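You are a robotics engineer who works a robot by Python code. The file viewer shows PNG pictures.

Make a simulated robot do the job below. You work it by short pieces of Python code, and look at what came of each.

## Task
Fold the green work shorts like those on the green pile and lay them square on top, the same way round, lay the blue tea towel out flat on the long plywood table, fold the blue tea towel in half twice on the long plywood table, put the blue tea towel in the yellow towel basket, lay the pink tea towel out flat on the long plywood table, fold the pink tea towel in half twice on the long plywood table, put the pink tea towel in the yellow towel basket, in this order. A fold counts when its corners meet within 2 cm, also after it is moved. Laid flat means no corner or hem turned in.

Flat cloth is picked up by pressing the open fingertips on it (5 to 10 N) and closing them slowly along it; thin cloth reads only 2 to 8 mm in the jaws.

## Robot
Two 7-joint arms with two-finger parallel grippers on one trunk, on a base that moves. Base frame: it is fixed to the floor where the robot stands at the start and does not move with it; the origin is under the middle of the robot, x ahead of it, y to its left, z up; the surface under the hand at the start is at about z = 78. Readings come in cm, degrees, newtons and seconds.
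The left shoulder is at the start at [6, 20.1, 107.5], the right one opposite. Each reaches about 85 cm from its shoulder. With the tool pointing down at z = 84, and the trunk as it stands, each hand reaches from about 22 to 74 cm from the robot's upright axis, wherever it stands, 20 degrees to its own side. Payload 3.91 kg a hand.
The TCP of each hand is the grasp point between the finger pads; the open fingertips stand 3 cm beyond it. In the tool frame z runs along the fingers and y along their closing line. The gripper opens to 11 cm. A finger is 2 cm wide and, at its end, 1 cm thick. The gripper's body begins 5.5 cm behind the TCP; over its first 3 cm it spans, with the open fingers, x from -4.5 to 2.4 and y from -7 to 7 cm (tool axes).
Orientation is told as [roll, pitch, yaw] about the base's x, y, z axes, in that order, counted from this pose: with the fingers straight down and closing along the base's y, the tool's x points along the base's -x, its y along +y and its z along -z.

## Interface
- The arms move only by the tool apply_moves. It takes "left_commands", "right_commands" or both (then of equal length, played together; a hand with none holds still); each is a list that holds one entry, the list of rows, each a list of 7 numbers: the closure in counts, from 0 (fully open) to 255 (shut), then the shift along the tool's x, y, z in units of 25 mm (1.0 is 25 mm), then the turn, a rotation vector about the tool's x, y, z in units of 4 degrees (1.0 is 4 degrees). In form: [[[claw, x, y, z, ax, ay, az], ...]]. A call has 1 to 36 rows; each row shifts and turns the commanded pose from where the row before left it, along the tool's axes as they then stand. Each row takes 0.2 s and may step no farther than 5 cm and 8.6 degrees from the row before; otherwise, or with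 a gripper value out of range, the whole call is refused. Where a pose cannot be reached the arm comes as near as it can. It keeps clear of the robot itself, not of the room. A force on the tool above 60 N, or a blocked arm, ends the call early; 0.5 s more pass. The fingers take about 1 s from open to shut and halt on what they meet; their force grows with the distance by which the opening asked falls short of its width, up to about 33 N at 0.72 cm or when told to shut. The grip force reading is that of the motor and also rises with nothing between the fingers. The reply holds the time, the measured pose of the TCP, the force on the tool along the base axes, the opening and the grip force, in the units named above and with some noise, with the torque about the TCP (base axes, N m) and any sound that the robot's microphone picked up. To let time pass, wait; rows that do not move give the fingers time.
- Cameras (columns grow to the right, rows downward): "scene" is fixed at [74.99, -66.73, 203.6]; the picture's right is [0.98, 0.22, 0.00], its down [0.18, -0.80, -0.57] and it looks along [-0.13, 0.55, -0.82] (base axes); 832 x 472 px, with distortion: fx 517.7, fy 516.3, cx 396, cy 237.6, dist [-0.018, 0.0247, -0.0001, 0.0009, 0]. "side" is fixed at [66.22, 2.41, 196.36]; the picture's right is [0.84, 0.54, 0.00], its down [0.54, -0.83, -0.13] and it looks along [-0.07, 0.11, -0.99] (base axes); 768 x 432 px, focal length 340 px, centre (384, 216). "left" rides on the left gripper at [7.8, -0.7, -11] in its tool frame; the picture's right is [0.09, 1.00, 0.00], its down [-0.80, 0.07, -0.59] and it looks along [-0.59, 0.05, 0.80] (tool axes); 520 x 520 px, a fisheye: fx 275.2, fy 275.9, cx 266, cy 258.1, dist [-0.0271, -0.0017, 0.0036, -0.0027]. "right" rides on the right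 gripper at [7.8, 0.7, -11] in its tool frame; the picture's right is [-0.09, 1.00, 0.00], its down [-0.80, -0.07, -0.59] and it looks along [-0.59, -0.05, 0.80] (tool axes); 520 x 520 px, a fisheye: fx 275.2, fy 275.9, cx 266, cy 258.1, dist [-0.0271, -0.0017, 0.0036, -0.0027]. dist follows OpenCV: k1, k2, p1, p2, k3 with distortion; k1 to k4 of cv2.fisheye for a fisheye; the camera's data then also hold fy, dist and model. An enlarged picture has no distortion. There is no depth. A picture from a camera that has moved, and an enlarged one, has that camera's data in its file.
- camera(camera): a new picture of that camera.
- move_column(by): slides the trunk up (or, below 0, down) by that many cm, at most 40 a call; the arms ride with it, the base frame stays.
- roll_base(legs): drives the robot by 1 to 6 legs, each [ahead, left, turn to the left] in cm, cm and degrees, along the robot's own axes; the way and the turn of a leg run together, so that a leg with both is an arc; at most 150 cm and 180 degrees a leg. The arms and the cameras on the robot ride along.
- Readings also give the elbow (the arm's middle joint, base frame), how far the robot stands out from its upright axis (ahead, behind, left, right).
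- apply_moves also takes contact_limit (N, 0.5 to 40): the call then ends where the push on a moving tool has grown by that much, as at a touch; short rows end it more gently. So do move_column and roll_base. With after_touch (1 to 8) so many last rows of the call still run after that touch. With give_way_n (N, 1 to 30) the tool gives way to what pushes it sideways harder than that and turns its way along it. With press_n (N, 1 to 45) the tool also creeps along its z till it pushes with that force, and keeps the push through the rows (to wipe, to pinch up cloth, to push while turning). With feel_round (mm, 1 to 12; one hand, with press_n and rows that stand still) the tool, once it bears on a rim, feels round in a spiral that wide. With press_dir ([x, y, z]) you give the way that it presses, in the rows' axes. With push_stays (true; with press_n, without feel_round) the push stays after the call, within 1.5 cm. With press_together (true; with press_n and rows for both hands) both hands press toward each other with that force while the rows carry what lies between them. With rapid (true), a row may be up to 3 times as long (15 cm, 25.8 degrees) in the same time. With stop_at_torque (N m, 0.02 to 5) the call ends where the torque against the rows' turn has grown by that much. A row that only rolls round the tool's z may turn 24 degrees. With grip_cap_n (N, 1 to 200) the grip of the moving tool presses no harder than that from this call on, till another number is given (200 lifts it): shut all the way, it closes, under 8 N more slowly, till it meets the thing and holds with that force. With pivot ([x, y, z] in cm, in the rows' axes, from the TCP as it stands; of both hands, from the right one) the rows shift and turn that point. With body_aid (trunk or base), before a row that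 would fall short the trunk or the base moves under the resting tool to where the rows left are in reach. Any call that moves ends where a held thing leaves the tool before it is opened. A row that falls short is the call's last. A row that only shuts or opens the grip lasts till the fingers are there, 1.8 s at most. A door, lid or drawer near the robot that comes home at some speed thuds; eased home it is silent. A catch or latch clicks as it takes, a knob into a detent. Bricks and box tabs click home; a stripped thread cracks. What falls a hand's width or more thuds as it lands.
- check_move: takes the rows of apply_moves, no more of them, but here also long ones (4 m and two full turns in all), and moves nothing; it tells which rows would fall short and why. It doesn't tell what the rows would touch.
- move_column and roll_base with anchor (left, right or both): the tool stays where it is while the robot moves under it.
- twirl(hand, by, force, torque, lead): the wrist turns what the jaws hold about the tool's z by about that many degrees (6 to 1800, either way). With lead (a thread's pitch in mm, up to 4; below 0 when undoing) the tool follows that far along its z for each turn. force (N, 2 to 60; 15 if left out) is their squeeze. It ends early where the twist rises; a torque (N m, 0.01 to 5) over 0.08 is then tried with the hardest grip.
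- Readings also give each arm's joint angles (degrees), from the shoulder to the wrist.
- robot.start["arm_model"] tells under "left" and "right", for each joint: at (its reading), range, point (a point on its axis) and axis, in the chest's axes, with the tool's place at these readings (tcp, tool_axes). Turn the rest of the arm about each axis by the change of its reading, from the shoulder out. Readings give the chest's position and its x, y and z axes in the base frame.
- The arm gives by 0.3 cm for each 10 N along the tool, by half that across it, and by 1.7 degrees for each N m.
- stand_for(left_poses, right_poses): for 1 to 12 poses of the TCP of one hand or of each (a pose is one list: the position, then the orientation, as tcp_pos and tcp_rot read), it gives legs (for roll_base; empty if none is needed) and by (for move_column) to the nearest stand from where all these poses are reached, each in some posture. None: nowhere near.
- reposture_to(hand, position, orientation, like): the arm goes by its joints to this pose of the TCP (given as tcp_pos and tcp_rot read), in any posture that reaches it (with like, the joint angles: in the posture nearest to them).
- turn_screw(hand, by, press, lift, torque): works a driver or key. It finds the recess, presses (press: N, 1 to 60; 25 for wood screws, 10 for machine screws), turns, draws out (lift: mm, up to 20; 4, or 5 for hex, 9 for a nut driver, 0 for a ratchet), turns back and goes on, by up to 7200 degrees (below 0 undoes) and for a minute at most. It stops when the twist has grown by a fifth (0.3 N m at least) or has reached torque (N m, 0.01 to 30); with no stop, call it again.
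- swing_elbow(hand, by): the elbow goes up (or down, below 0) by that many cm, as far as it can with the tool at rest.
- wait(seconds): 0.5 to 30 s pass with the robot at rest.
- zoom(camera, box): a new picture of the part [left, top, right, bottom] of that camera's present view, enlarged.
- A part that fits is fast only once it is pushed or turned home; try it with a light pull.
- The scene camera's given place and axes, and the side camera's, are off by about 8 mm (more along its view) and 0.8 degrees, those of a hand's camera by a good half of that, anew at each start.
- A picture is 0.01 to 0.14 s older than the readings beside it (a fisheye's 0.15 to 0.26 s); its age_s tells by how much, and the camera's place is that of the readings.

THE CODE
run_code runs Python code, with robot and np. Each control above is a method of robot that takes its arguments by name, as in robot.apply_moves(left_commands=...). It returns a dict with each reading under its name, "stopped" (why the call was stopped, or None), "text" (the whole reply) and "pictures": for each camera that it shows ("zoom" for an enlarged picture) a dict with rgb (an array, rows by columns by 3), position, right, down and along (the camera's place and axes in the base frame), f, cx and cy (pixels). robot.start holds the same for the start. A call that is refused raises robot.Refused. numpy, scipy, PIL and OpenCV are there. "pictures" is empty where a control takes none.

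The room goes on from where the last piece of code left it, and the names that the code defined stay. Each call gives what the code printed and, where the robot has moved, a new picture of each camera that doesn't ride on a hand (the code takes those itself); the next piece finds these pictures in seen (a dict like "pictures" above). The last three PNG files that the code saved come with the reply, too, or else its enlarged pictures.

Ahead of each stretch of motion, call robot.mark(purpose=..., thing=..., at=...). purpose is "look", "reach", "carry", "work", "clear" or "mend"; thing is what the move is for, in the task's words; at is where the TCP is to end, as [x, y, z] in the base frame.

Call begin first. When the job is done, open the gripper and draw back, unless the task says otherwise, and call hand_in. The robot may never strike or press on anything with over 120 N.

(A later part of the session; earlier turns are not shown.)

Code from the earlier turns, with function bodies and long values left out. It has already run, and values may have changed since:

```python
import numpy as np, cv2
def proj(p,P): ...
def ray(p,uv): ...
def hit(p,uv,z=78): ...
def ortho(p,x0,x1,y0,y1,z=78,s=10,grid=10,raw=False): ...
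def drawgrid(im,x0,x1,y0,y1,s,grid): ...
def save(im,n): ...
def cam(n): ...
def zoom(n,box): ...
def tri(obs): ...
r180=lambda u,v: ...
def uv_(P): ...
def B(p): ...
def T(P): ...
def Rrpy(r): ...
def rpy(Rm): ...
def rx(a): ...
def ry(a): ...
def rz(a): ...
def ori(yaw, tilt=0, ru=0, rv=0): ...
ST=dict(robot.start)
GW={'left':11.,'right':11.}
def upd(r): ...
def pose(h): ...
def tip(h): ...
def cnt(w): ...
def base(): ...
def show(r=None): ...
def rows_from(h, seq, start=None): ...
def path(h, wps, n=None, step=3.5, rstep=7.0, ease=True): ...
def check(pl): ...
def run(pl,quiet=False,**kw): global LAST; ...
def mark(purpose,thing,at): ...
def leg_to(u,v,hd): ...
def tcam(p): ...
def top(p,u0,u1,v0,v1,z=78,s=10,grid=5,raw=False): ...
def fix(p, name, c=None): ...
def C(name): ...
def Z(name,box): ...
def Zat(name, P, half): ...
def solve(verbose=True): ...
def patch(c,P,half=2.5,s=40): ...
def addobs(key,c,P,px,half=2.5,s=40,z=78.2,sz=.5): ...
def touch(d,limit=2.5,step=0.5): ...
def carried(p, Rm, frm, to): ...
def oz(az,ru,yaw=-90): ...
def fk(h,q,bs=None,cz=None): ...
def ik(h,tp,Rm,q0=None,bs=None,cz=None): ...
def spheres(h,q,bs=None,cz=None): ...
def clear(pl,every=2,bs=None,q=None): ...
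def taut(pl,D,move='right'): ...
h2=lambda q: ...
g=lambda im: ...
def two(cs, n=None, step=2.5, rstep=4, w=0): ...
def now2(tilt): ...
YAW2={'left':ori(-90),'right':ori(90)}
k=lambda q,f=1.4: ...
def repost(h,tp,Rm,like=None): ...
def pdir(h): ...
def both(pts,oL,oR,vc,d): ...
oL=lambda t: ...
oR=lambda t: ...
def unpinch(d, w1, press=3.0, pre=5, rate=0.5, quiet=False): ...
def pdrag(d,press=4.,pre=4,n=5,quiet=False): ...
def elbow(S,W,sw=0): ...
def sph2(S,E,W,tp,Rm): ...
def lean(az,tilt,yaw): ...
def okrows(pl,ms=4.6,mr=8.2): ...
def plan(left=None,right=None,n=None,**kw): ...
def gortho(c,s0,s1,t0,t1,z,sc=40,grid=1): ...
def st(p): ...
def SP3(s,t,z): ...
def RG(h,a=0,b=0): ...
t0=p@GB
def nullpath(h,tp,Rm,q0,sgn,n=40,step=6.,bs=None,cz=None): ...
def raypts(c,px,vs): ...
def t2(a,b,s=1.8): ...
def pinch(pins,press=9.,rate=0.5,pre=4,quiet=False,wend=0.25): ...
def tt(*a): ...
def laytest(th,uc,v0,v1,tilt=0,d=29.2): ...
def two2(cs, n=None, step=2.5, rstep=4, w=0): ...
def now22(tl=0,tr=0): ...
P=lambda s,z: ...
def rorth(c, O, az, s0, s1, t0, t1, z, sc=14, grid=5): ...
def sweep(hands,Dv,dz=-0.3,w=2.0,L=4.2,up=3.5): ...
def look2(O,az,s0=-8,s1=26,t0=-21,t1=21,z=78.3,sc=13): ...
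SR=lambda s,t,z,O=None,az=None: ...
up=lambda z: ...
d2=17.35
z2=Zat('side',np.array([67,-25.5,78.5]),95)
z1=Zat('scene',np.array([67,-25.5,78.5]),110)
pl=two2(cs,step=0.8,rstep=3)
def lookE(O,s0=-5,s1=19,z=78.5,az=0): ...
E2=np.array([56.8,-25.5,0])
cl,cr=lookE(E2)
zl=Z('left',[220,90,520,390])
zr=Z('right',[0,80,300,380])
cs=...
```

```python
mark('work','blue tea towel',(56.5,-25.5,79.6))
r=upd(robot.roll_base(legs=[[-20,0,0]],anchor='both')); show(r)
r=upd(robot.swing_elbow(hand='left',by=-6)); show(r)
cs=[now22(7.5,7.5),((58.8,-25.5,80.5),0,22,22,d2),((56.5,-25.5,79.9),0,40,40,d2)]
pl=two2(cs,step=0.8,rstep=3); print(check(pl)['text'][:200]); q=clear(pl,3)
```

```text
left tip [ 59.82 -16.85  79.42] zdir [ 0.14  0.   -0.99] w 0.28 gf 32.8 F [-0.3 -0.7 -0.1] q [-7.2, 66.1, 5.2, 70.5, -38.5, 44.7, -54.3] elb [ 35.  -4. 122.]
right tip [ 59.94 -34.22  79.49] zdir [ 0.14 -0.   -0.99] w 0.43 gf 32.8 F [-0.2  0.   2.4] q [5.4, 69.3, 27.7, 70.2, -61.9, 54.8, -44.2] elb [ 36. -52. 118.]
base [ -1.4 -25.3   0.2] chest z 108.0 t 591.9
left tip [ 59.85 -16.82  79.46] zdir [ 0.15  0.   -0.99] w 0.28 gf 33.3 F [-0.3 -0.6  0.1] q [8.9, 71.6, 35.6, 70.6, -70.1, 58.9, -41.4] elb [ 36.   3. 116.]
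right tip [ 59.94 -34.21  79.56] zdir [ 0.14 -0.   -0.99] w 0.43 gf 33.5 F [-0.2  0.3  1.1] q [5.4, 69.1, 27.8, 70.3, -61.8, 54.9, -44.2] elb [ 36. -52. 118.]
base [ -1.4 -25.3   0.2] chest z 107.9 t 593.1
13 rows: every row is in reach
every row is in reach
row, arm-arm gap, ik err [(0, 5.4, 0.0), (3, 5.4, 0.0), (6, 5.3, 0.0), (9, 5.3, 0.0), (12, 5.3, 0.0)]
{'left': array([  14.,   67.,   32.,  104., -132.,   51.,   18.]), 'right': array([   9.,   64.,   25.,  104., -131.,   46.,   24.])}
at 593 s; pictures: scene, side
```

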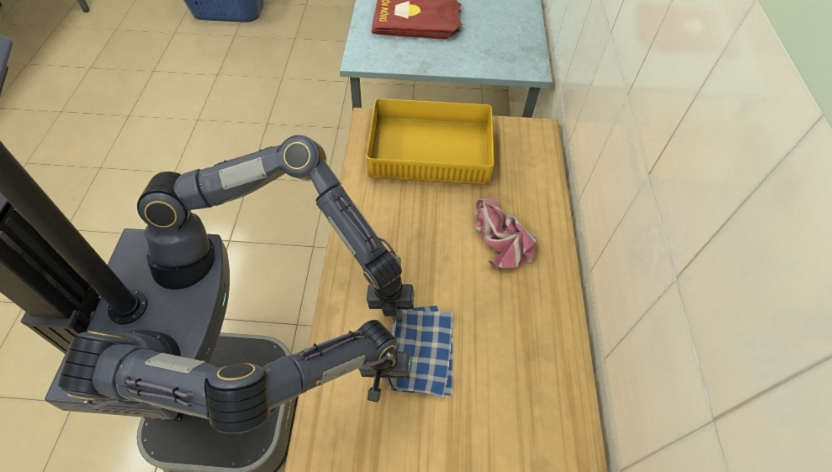

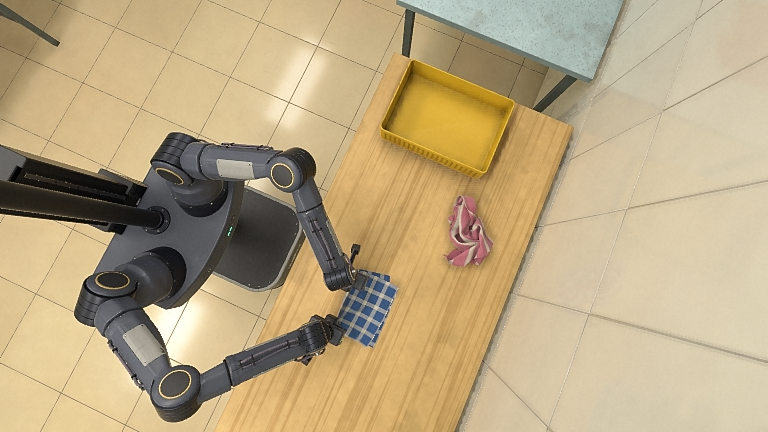

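```python
cs=[now22(8,8),((59.0,-25.5,80.9),0,22,22,d2),((57.3,-25.5,80.6),0,36,36,d2),((55.5,-25.5,79.8),0,43,43,d2)]
pl=two2(cs,step=0.8,rstep=3); print(check(pl)['text'][:200]); run(pl)
E2=np.array([55.5,-25.5,0]); cl,cr=lookE(E2)
zl=Z('left',[60,140,380,420]); zr=Z('right',[160,130,480,410])
save(np.hstack([g(cl['rgb']),g(cr['rgb'])]),'c.png')
```

```text
14 rows: every row is in reach
every row is in reach
left tip [ 55.42 -16.84  79.75] zdir [ 0.68  0.   -0.73] w 0.28 gf 32.6 F [ 0.4  0.  -0.4] q [9.3, 65.2, 25.3, 108.5, -138.7, 51.7, 30.3] elb [ 35.   4. 120.]
right tip [ 55.46 -34.14  79.73] zdir [ 0.68  0.   -0.73] w 0.4 gf 33.1 F [-0.2 -0.1 -1. ] q [0.3, 62.0, 13.9, 108.6, -139.2, 44.9, 39.9] elb [ 35. -51. 123.]
base [ -1.4 -25.3   0.2] chest z 107.99 t 596.6
at 597 s; pictures: scene, side, a.png, b.png, c.png
```

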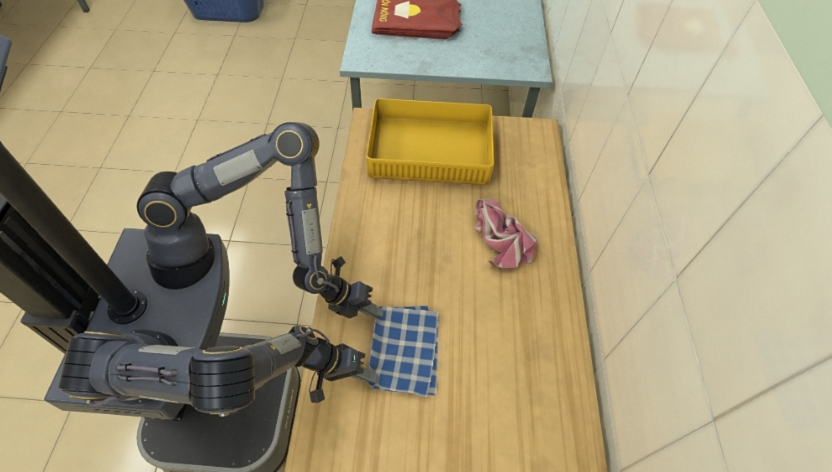

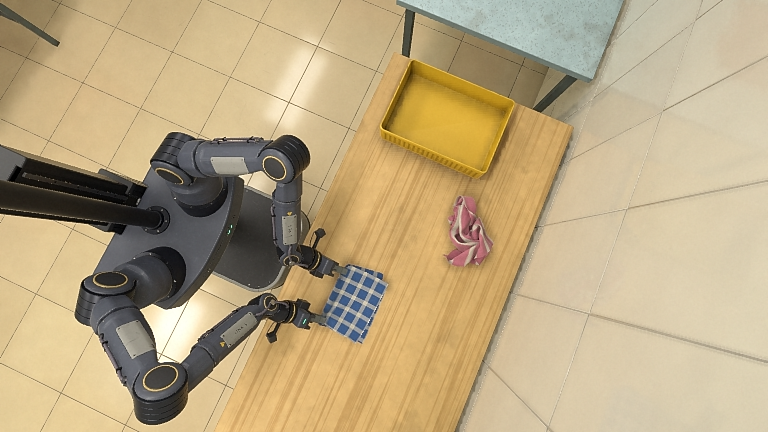

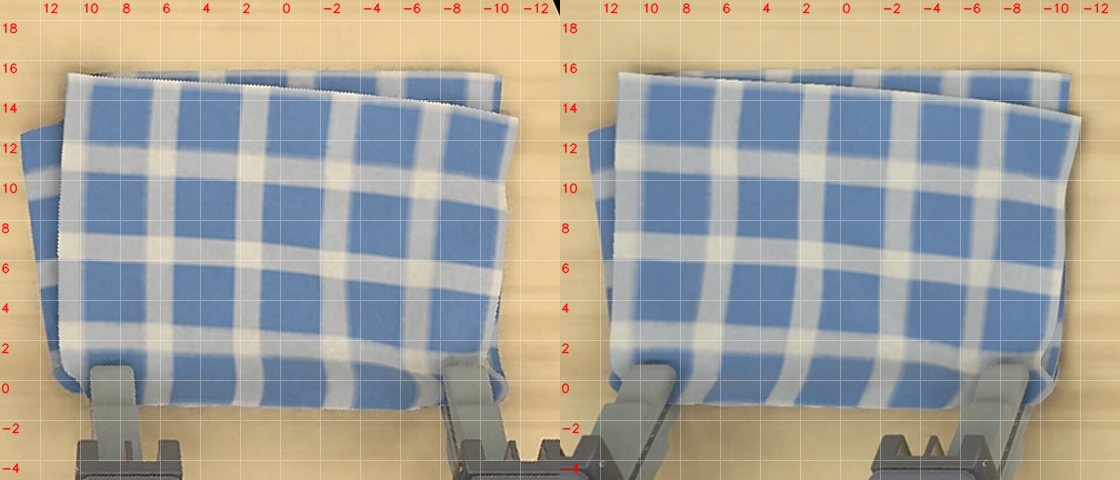

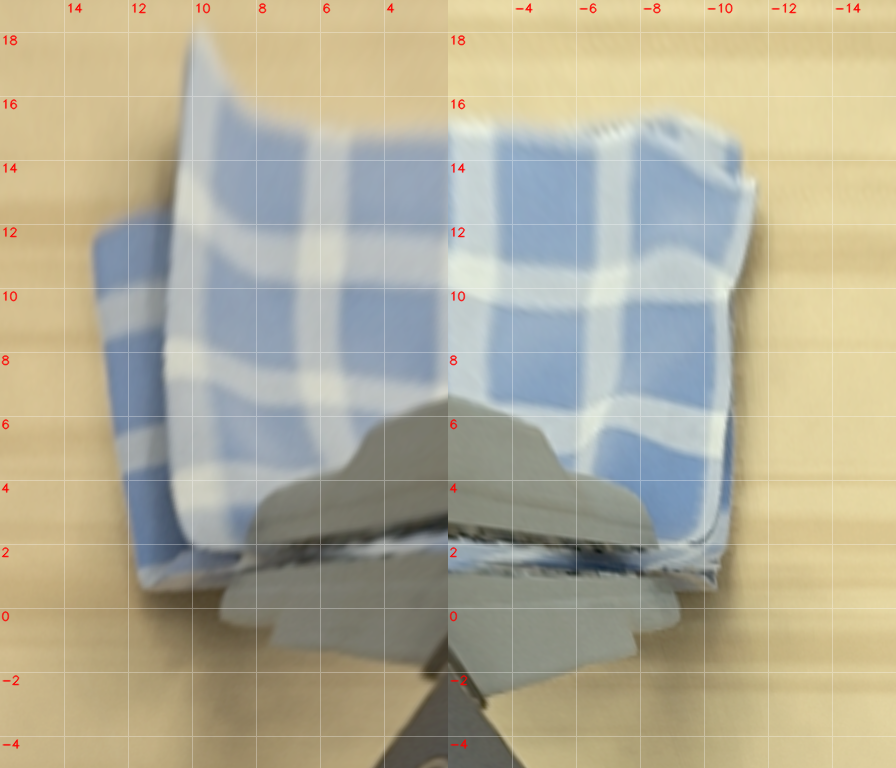

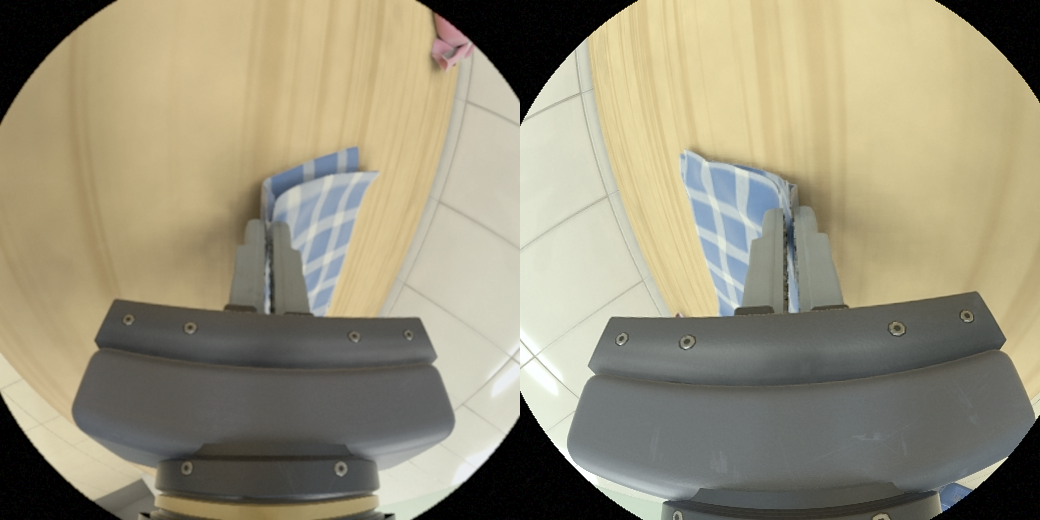

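```python
mark('clear','blue tea towel',(51.5,-25.5,85))
pl={}
for h in('left','right'):
    p=tip(h); seq=[(0,0,43),(-0.1,0,43),(-0.3,0,42),(-0.7,-0.05,40),(-1.4,-0.1,37),(-2.3,-0.2,33),(-3.2,-0.2,29),(-4.0,0.2,24),(-4.5,1.2,19),(-4.6,2.6,14),(-4.4,3.9,9),(-4.1,4.8,4),(-4.0,5.2,1),(-4.0,5.3,0)]
    pl[h]=[(p+np.array([a,0,b]),ry(-t)@YAW2[h],2.0) for a,b,t in seq]
print(okrows(pl),check(pl)['text'][:100]); run(pl)
mark('mend','blue tea towel',(68.5,-16.8,85))
upd(robot.roll_base(legs=[leg_to(15.0,-25.5,0)])); show()
cl,cr=lookE(E2)
save(np.hstack([g(cl['rgb']),g(cr['rgb'])]),'c.png')
```

```text
14 rows: every row is in reach
True every row is in reach
left tip [ 51.41 -16.84  85.11] zdir [-0.01 -0.   -1.  ] w 1.98 gf 0.1 F [-0.2 -0.6 -0.3] q [8.7, 59.7, 35.5, 84.6, -58.0, 63.8, -39.6] elb [ 33.   5. 123.]
right tip [ 51.49 -34.17  85.02] zdir [-0. -0. -1.] w 2.01 gf 0.2 F [ 0.1 -0.2 -0.2] q [3.2, 56.6, 25.6, 85.1, -50.2, 58.4, -43.5] elb [ 33. -53. 125.]
base [ -1.4 -25.3   0.2] chest z 108.05 t 599.8
left tip [ 67.88 -17.28  85.05] zdir [-0.01  0.   -1.  ] w 1.98 gf 0.0 F [-0.8 -0.2 -0.2] q [8.7, 59.7, 35.5, 84.7, -58.1, 63.8, -39.5] elb [ 50.   4. 123.]
right tip [ 67.85 -34.63  85.02] zdir [-0. -0. -1.] w 2.01 gf 0.0 F [-0.1 -0.3 -0.3] q [3.2, 56.6, 25.6, 85.1, -50.2, 58.3, -43.4] elb [ 49. -54. 125.]
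base [ 15.2 -25.7  -0.2] chest z 108.05 t 601.6
at 602 s; pictures: scene, side, a.png, b.png, c.png
```

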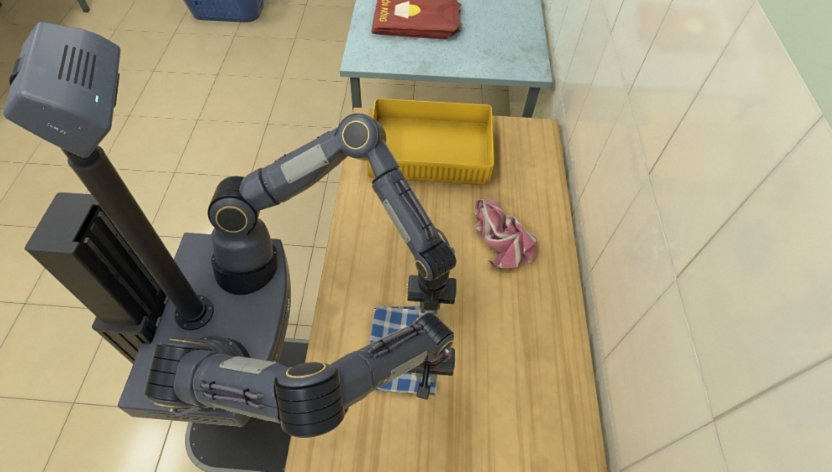

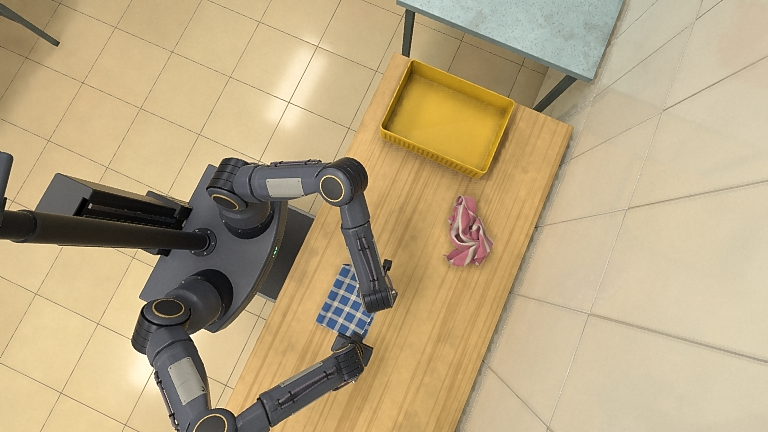

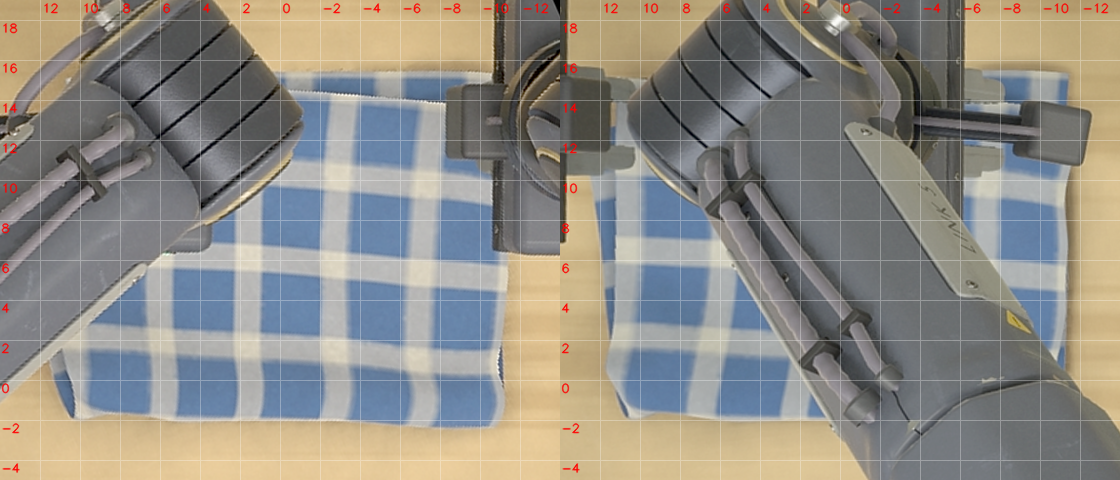

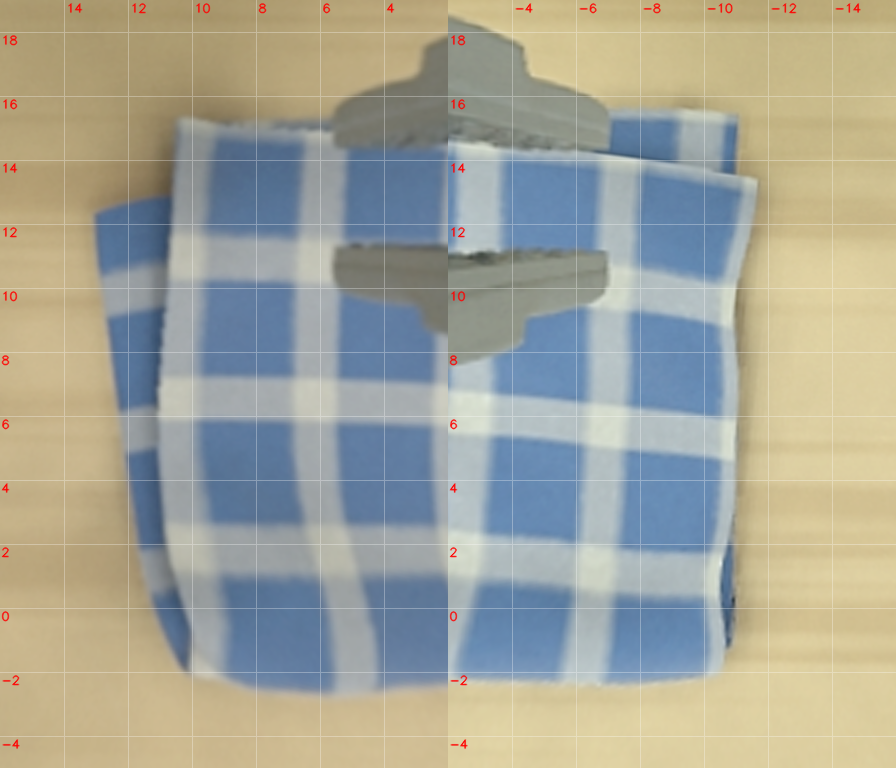

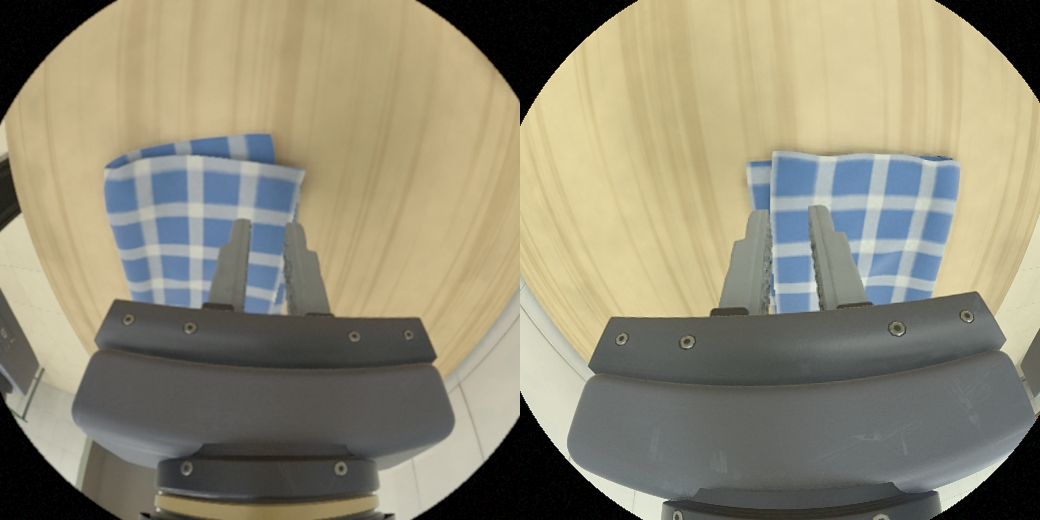

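```python
e=rz(-38.5)@np.array([1,0,0.]); cen=np.array([55.5+13.6,-25.5+11.85,0]); RL=rz(-38.5)@YAW2['left']
mark('mend','blue tea towel',cen+up(78.4))
pl=plan(left=[(cen+up(81.5),RL,3.5),(cen+up(79.9),RL,3.5)],step=1.2,rstep=5); run(pl)
zl=Z('left',[170,130,370,330])
save(rorth(zl,E2,0,8,19,7,17,78.7,sc=60,grid=1),'b.png'); save(g(zl['rgb']),'c.png')
```

```text
left tip [ 69.07 -13.65  79.93] zdir [-0.  0. -1.] w 3.5 gf 0.0 F [-0.2 -0.1  0.1] q [15.9, 65.6, 37.4, 83.2, -66.0, 61.9, -79.6] elb [ 51.   7. 118.]
right tip [ 67.81 -34.61  85.04] zdir [ 0. -0. -1.] w 2.01 gf 0.1 F [-0.2 -0.2 -0.4] q [3.2, 56.5, 25.6, 85.2, -50.2, 58.3, -43.4] elb [ 49. -54. 125.]
base [ 15.2 -25.7  -0.2] chest z 108.05 t 604.0
at 604 s; pictures: scene, side, b.png, c.png
```

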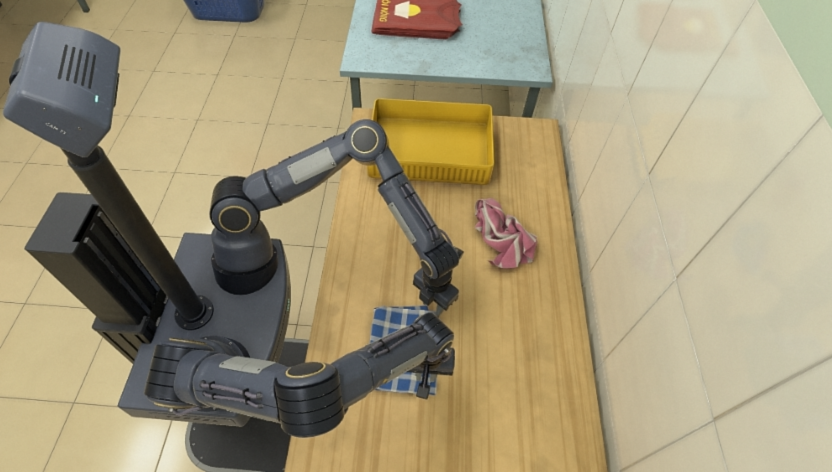

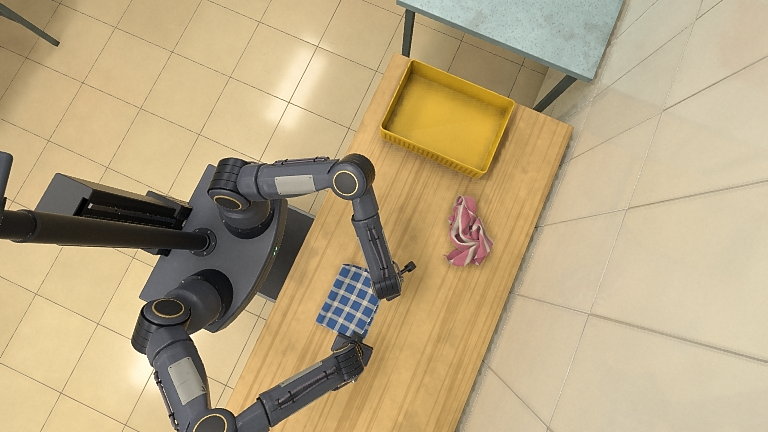

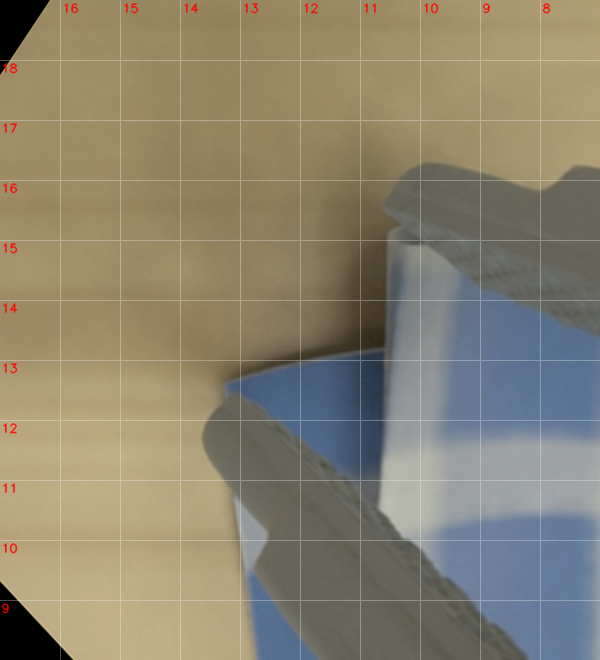

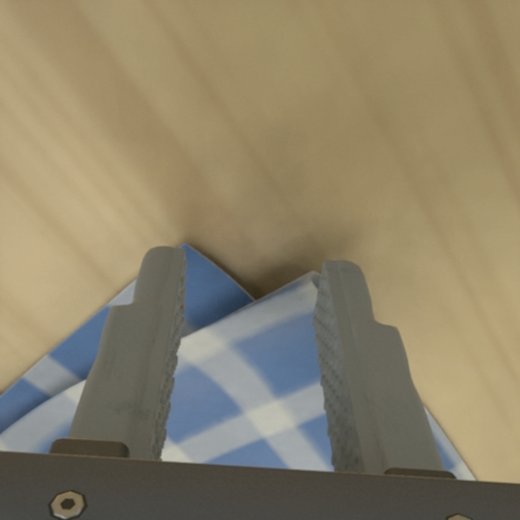

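```python
n_=rz(-38.5)@np.array([0,1,0.]); cen2=cen-0.13*e-0.2*n_
pl={'left':[(cen2+up(79.7),RL,3.15),(cen2+up(79.4),RL,3.15),(cen2+up(79.0),RL,3.15)]}; run(pl,quiet=True)
touch({'left':cen2+up(77.9)},limit=2.0,step=0.25)
def pinop(h,e,w1,press=4.,pre=4,rate=0.45):
    p=tip(h); Rm=pose(h)[1]; w0=GW[h]; s=[(p,Rm,w0)]*pre
    wm=max(w1,1.3); n=max(1,int(np.ceil((w0-wm)/rate))); ws=list(np.linspace(w0,wm,n+1)[1:]); wa=[w0]+ws
    if w1<wm: ws+=[w1]*4; wa+=[(wm+w1)/2,w1,w1]
    else: ws+=[w1]*2; wa+=[w1]
    s+=[(p+np.asarray(e)*(w0-a)/2,Rm,w) for w,a in zip(ws,wa)]
    return run({h:s},press_n=press,press_dir=[float(x) for x in pdir(h)])
pinop('left',e,0.45,press=4.)
zl=Z('left',[170,130,370,330]); save(g(zl['rgb']),'d.png')
cl,cr=lookE(E2)
```

```text
STOPPED: stopped in row 5 (left hand): the force on the tool changed by as much as was asked; the commanded pose now lies on the row's line, as far along as the tool got
left tip [ 68.91 -13.75  78.34] zdir [-0. -0. -1.] w 3.19 gf 0.0 F [-0.3  0.4  1.1] q [15.8, 67.2, 36.2, 83.0, -67.0, 60.3, -79.1] elb [ 51.   7. 118.]
right tip [ 67.81 -34.61  85.03] zdir [ 0. -0. -1.] w 2.01 gf 0.0 F [-0.1 -0.2 -0.4] q [3.2, 56.6, 25.6, 85.1, -50.2, 58.3, -43.4] elb [ 49. -54. 125.]
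base [ 15.2 -25.7  -0.2] chest z 108.05 t 606.6
left tip [ 69.94 -14.52  78.28] zdir [-0.  0. -1.] w 0.47 gf 1.0 F [-1.9  0.9  5.2] q [14.3, 68.6, 36.1, 79.9, -66.4, 61.2, -79.8] elb [ 52.   6. 117.]
right tip [ 67.8  -34.61  85.04] zdir [ 0. -0. -1.] w 2.01 gf 0.0 F [-0.1 -0.2 -0.3] q [3.2, 56.6, 25.6, 85.1, -50.2, 58.3, -43.4] elb [ 49. -54. 125.]
base [ 15.2 -25.7  -0.2] chest z 108.06 t 609.9
at 610 s; pictures: scene, side, d.png, a.png, b.png
```

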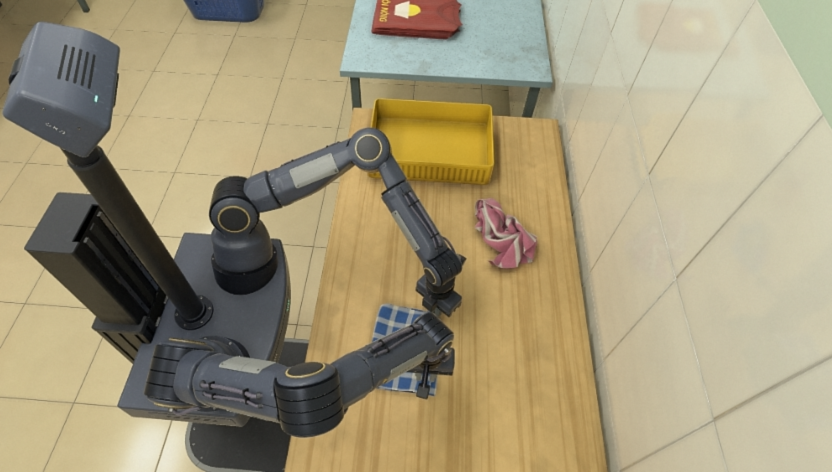

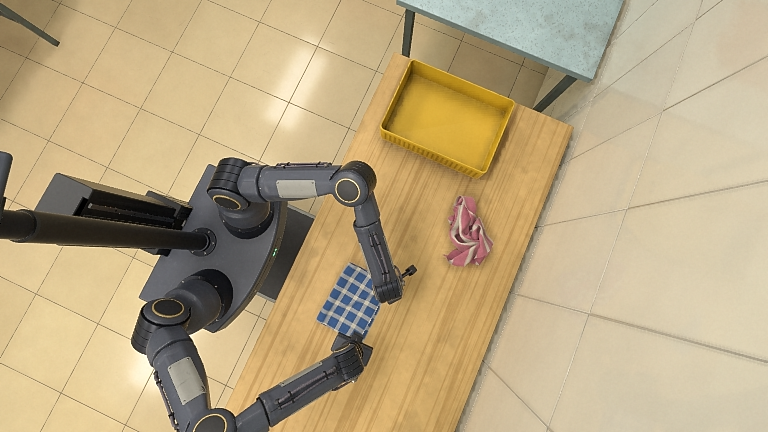

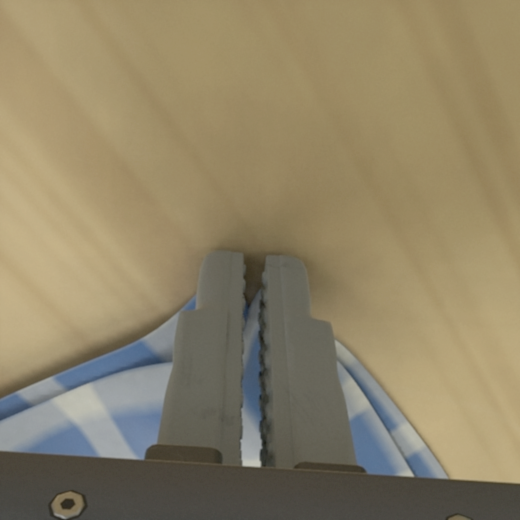

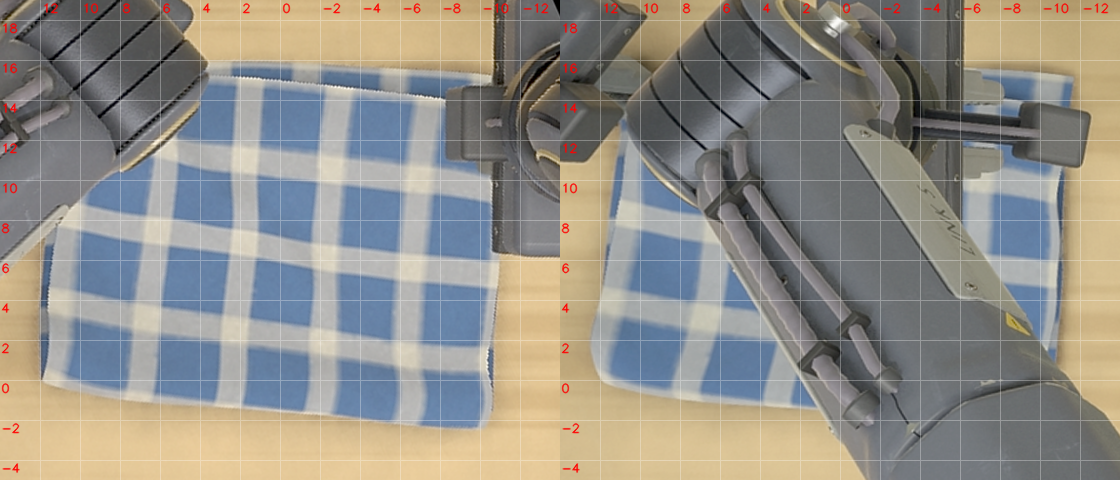

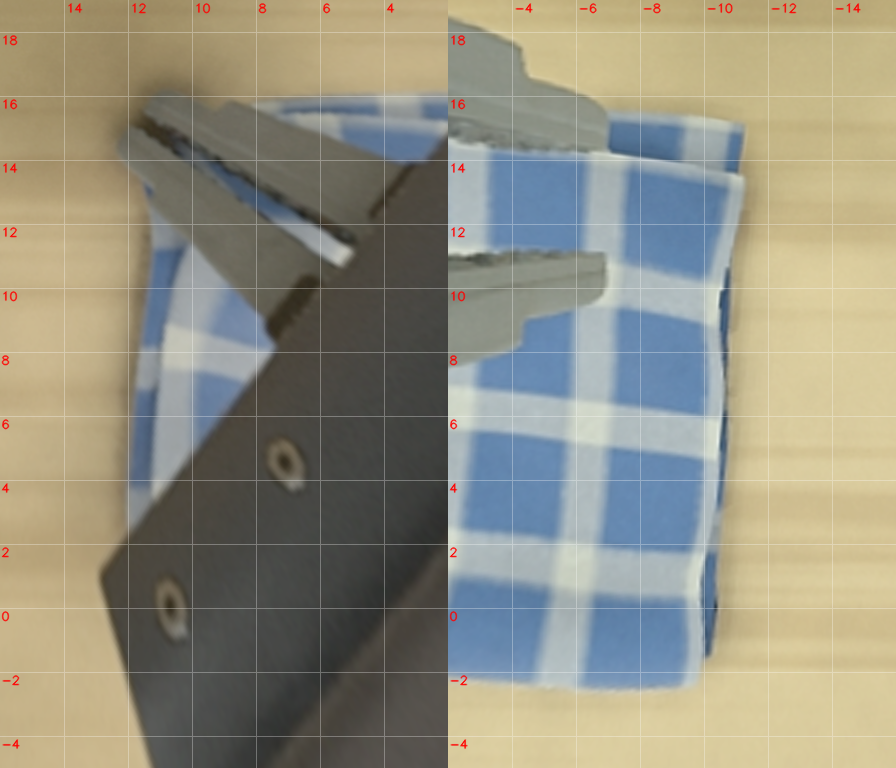

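```python
p=tip('left'); Rm=pose('left')[1]
pl={'left':[(p+up(0.3),Rm,0.45),(p+up(0.8),Rm,0.45),(p+up(1.4),Rm,1.6),(p+up(2.2),Rm,2.0),(p+up(3.4),rz(-33)@YAW2['left'],2.0),(p+up(4.8)+np.array([0,0.5,0]),rz(-26)@YAW2['left'],2.0),(p+up(5.8)+np.array([0,1.0,0]),rz(-20)@YAW2['left'],2.0),(p+up(6.2)+np.array([0,1.2,0]),rz(-17)@YAW2['left'],2.0)]}
run(pl)
cl,cr=lookE(E2)
save(np.hstack([g(cl['rgb']),g(cr['rgb'])]),'c.png')
```

```text
left tip [ 69.91 -13.27  84.38] zdir [ 0. -0. -1.] w 1.95 gf 0.0 F [-0.2 -0.1 -0.1] q [13.6, 60.0, 36.1, 82.1, -59.1, 63.8, -62.3] elb [ 50.   7. 122.]
right tip [ 67.81 -34.6   85.04] zdir [ 0. -0. -1.] w 2.01 gf 0.1 F [-0.1 -0.3 -0.4] q [3.2, 56.6, 25.6, 85.2, -50.2, 58.3, -43.4] elb [ 49. -54. 125.]
base [ 15.2 -25.7  -0.2] chest z 108.05 t 612.2
at 612 s; pictures: scene, side, a.png, b.png, c.png
```

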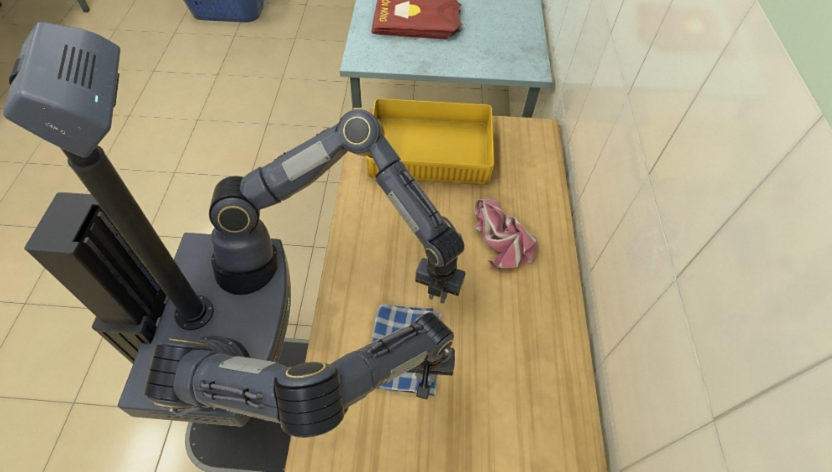

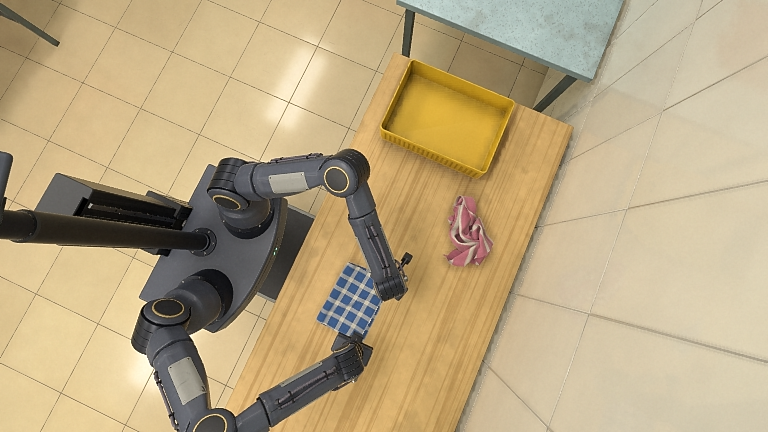

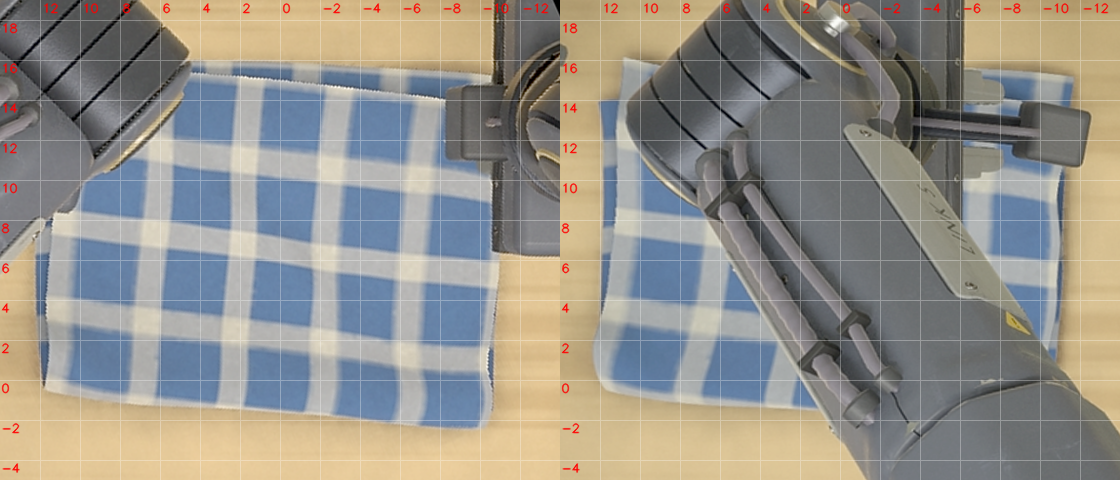

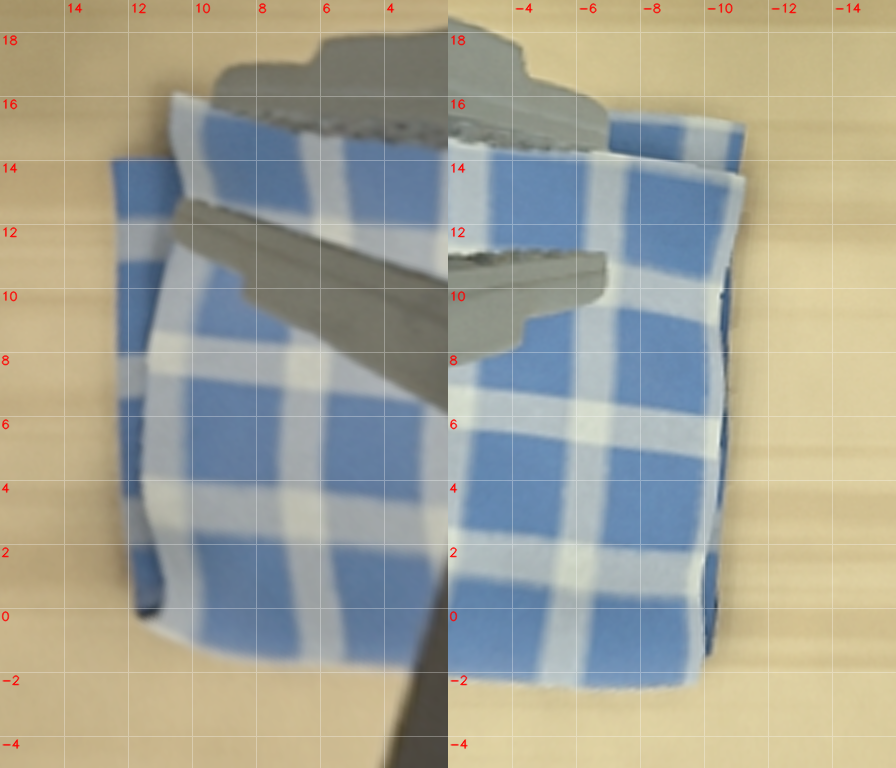

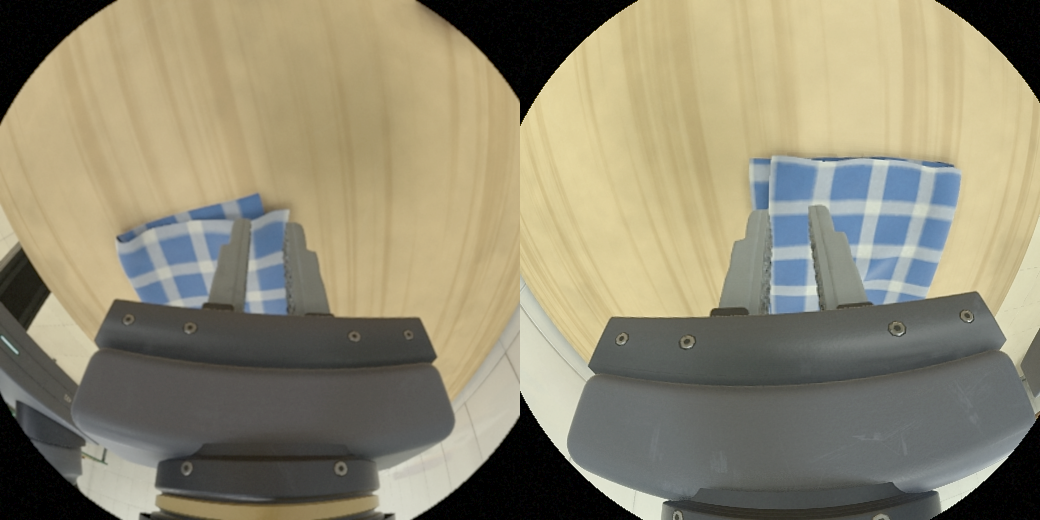

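```python
zl=Z('left',[100,180,230,310]); zr=Z('right',[350,120,460,230])
save(np.hstack([g(zl['rgb']),g(zr['rgb'])]),'c.png')
z1=Zat('scene',np.array([60,-15,79]),32); save(g(z1['rgb']),'a.png')
z2=Zat('side',np.array([58,-25.5,79]),66); save(g(z2['rgb']),'b.png')
print({k:v for k,v in ST.items() if 'orque' in k})
```

```text
{}
at 612 s; pictures: c.png, a.png, b.png
```

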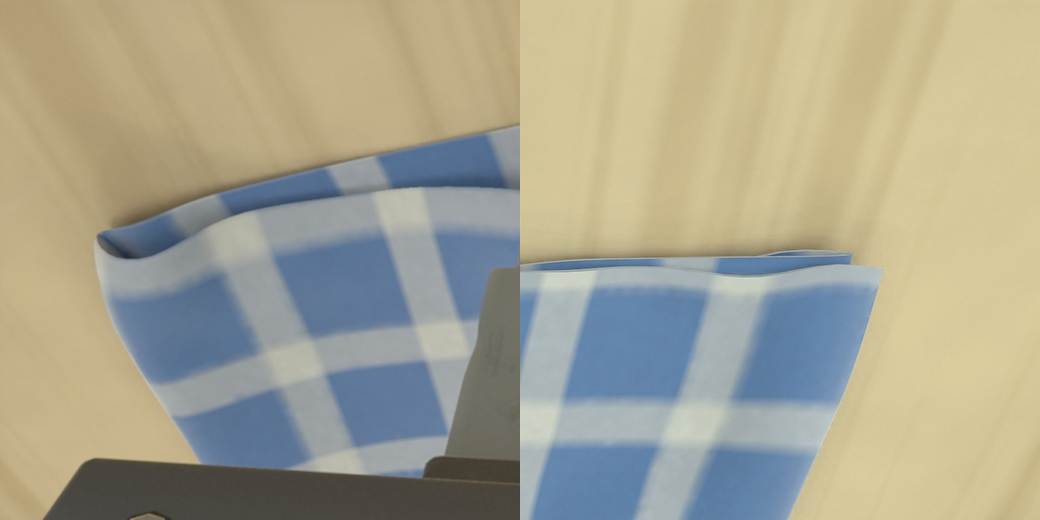

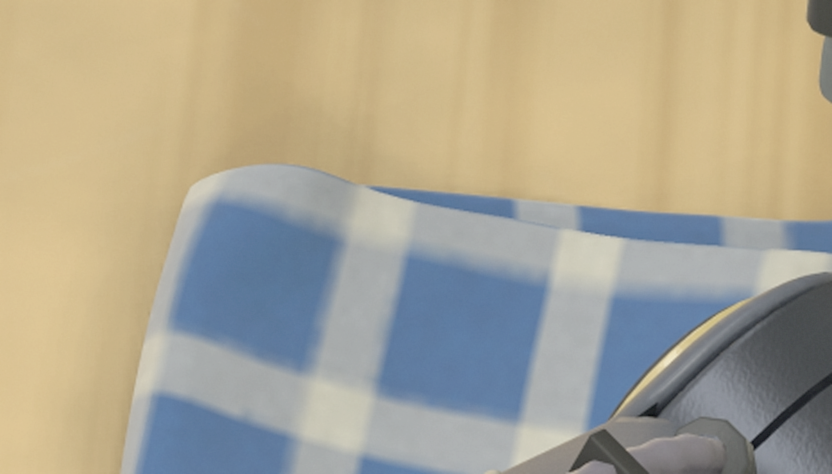

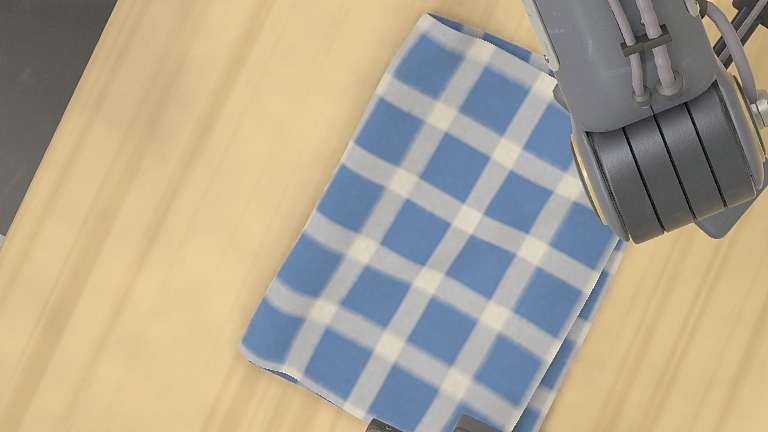

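```python
print([k for k in LAST.keys() if 'left' in k])
azp=14.4; e=rz(azp)@np.array([1,0,0.]); RL=rz(azp)@ry(1.2)@YAW2['left']
cen=np.array([55.5+9.0,-25.5+11.6,0])
mark('mend','blue tea towel',cen+up(78.4))
pl=plan(left=[(cen+up(82),RL,7.45),(cen+up(79.6),RL,7.45)],step=1.2,rstep=5); run(pl)
tq=lambda h,r=None: T(np.array([v for k,v in (r or LAST).items() if k.startswith(h) and 'orque' in k][0],float))
t0=tq('left'); print('torque free',t0)
zl=C('left'); save(rorth(zl,E2,0,-2,18,6,17,78.6,sc=42,grid=1),'b.png'); save(g(zl['rgb']),'c.png')
```

```text
['left_tcp_pos', 'left_tcp_rot', 'left_wrist_force', 'left_moment', 'left_grip_width', 'left_finger_force', 'left_joint angles', 'left_elbow', "left joints allow a turn about the tool's z of", 'trunk travel left (down, up)']
left tip [ 64.49 -13.93  79.52] zdir [-0.02 -0.01 -1.  ] w 7.44 gf 0.1 F [-0.7  0.2 -0.2] q [12.3, 59.9, 28.9, 93.0, -60.2, 53.4, -24.0] elb [ 50.   6. 122.]
right tip [ 67.81 -34.6   85.06] zdir [ 0. -0. -1.] w 2.01 gf 0.1 F [-0.1 -0.2 -0.5] q [3.2, 56.6, 25.6, 85.2, -50.2, 58.3, -43.4] elb [ 49. -54. 125.]
base [ 15.2 -25.7  -0.2] chest z 108.12 t 614.9
Traceback (most recent call last):
  File "code204", line 7, in <module>
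    t0=tq('left'); print('torque free',t0)
  File "code204", line 6, in <lambda>
    tq=lambda h,r=None: T(np.array([v for k,v in (r or LAST).items() if k.startswith(h) and 'orque' in k][0],float))
                                   ~~~~~~~~~~~~~~~~~~~~~~~~~~~~~~~~~~~~~~~~~~~~~~~~~~~~~~~~~~~~~~~~~~~~~~^^^
IndexError: list index out of range
at 615 s; pictures: scene, side
```

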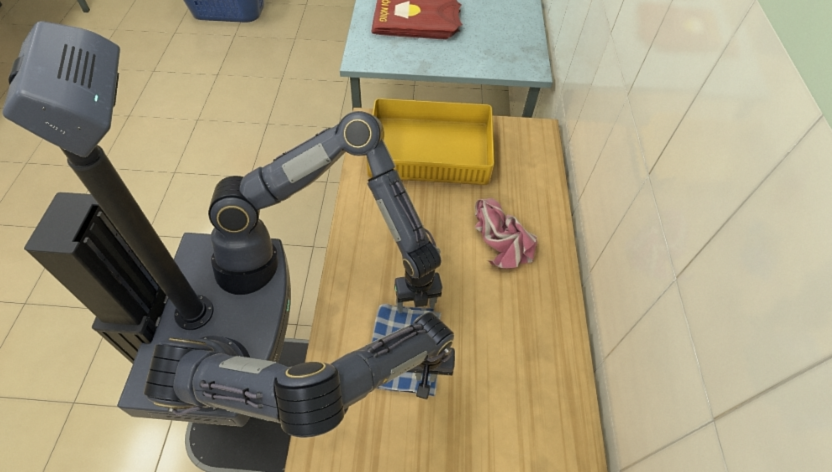

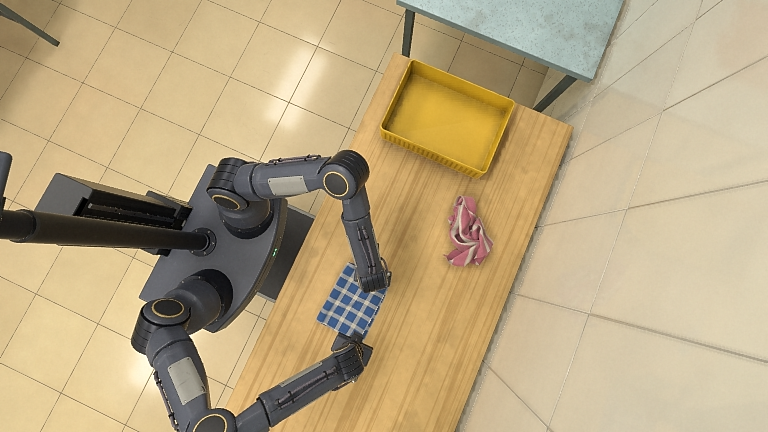

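```python
tq=lambda h,r=None: T(np.array((r or LAST)[h+'_moment'],float))
t0=tq('left'); print('moment free',np.round(t0,3))
zl=C('left'); save(rorth(zl,E2,0,-2,18,6,17,78.6,sc=42,grid=1),'b.png')
touch({'left':cen+up(77.9)},limit=3.5,step=0.25)
n_=rz(azp)@np.array([0,1,0.]); print('moment',np.round(tq('left'),3),'about n',(tq('left')-t0)@n_)
zl=C('left'); save(rorth(zl,E2,0,-2,18,6,17,78.4,sc=42,grid=1),'c.png')
```

```text
moment free [-0.022 -0.077 -0.01 ]
STOPPED: stopped in row 7 (left hand): the force on the tool changed by as much as was asked; the commanded pose now lies on the row's line, as far along as the tool got
left tip [ 64.56 -13.91  78.39] zdir [-0.02 -0.01 -1.  ] w 7.44 gf 0.1 F [-0.7  0.2  0.6] q [12.2, 61.2, 27.9, 92.6, -61.0, 52.2, -23.8] elb [ 50.   6. 121.]
right tip [ 67.81 -34.61  85.03] zdir [ 0. -0. -1.] w 2.01 gf 0.2 F [-0.  -0.3 -0.4] q [3.2, 56.6, 25.6, 85.1, -50.2, 58.3, -43.4] elb [ 49. -54. 125.]
base [ 15.2 -25.7  -0.2] chest z 108.11 t 616.8
moment [-0.024 -0.087 -0.01 ] about n -0.009184463813430856
at 617 s; pictures: scene, side, b.png, c.png
```

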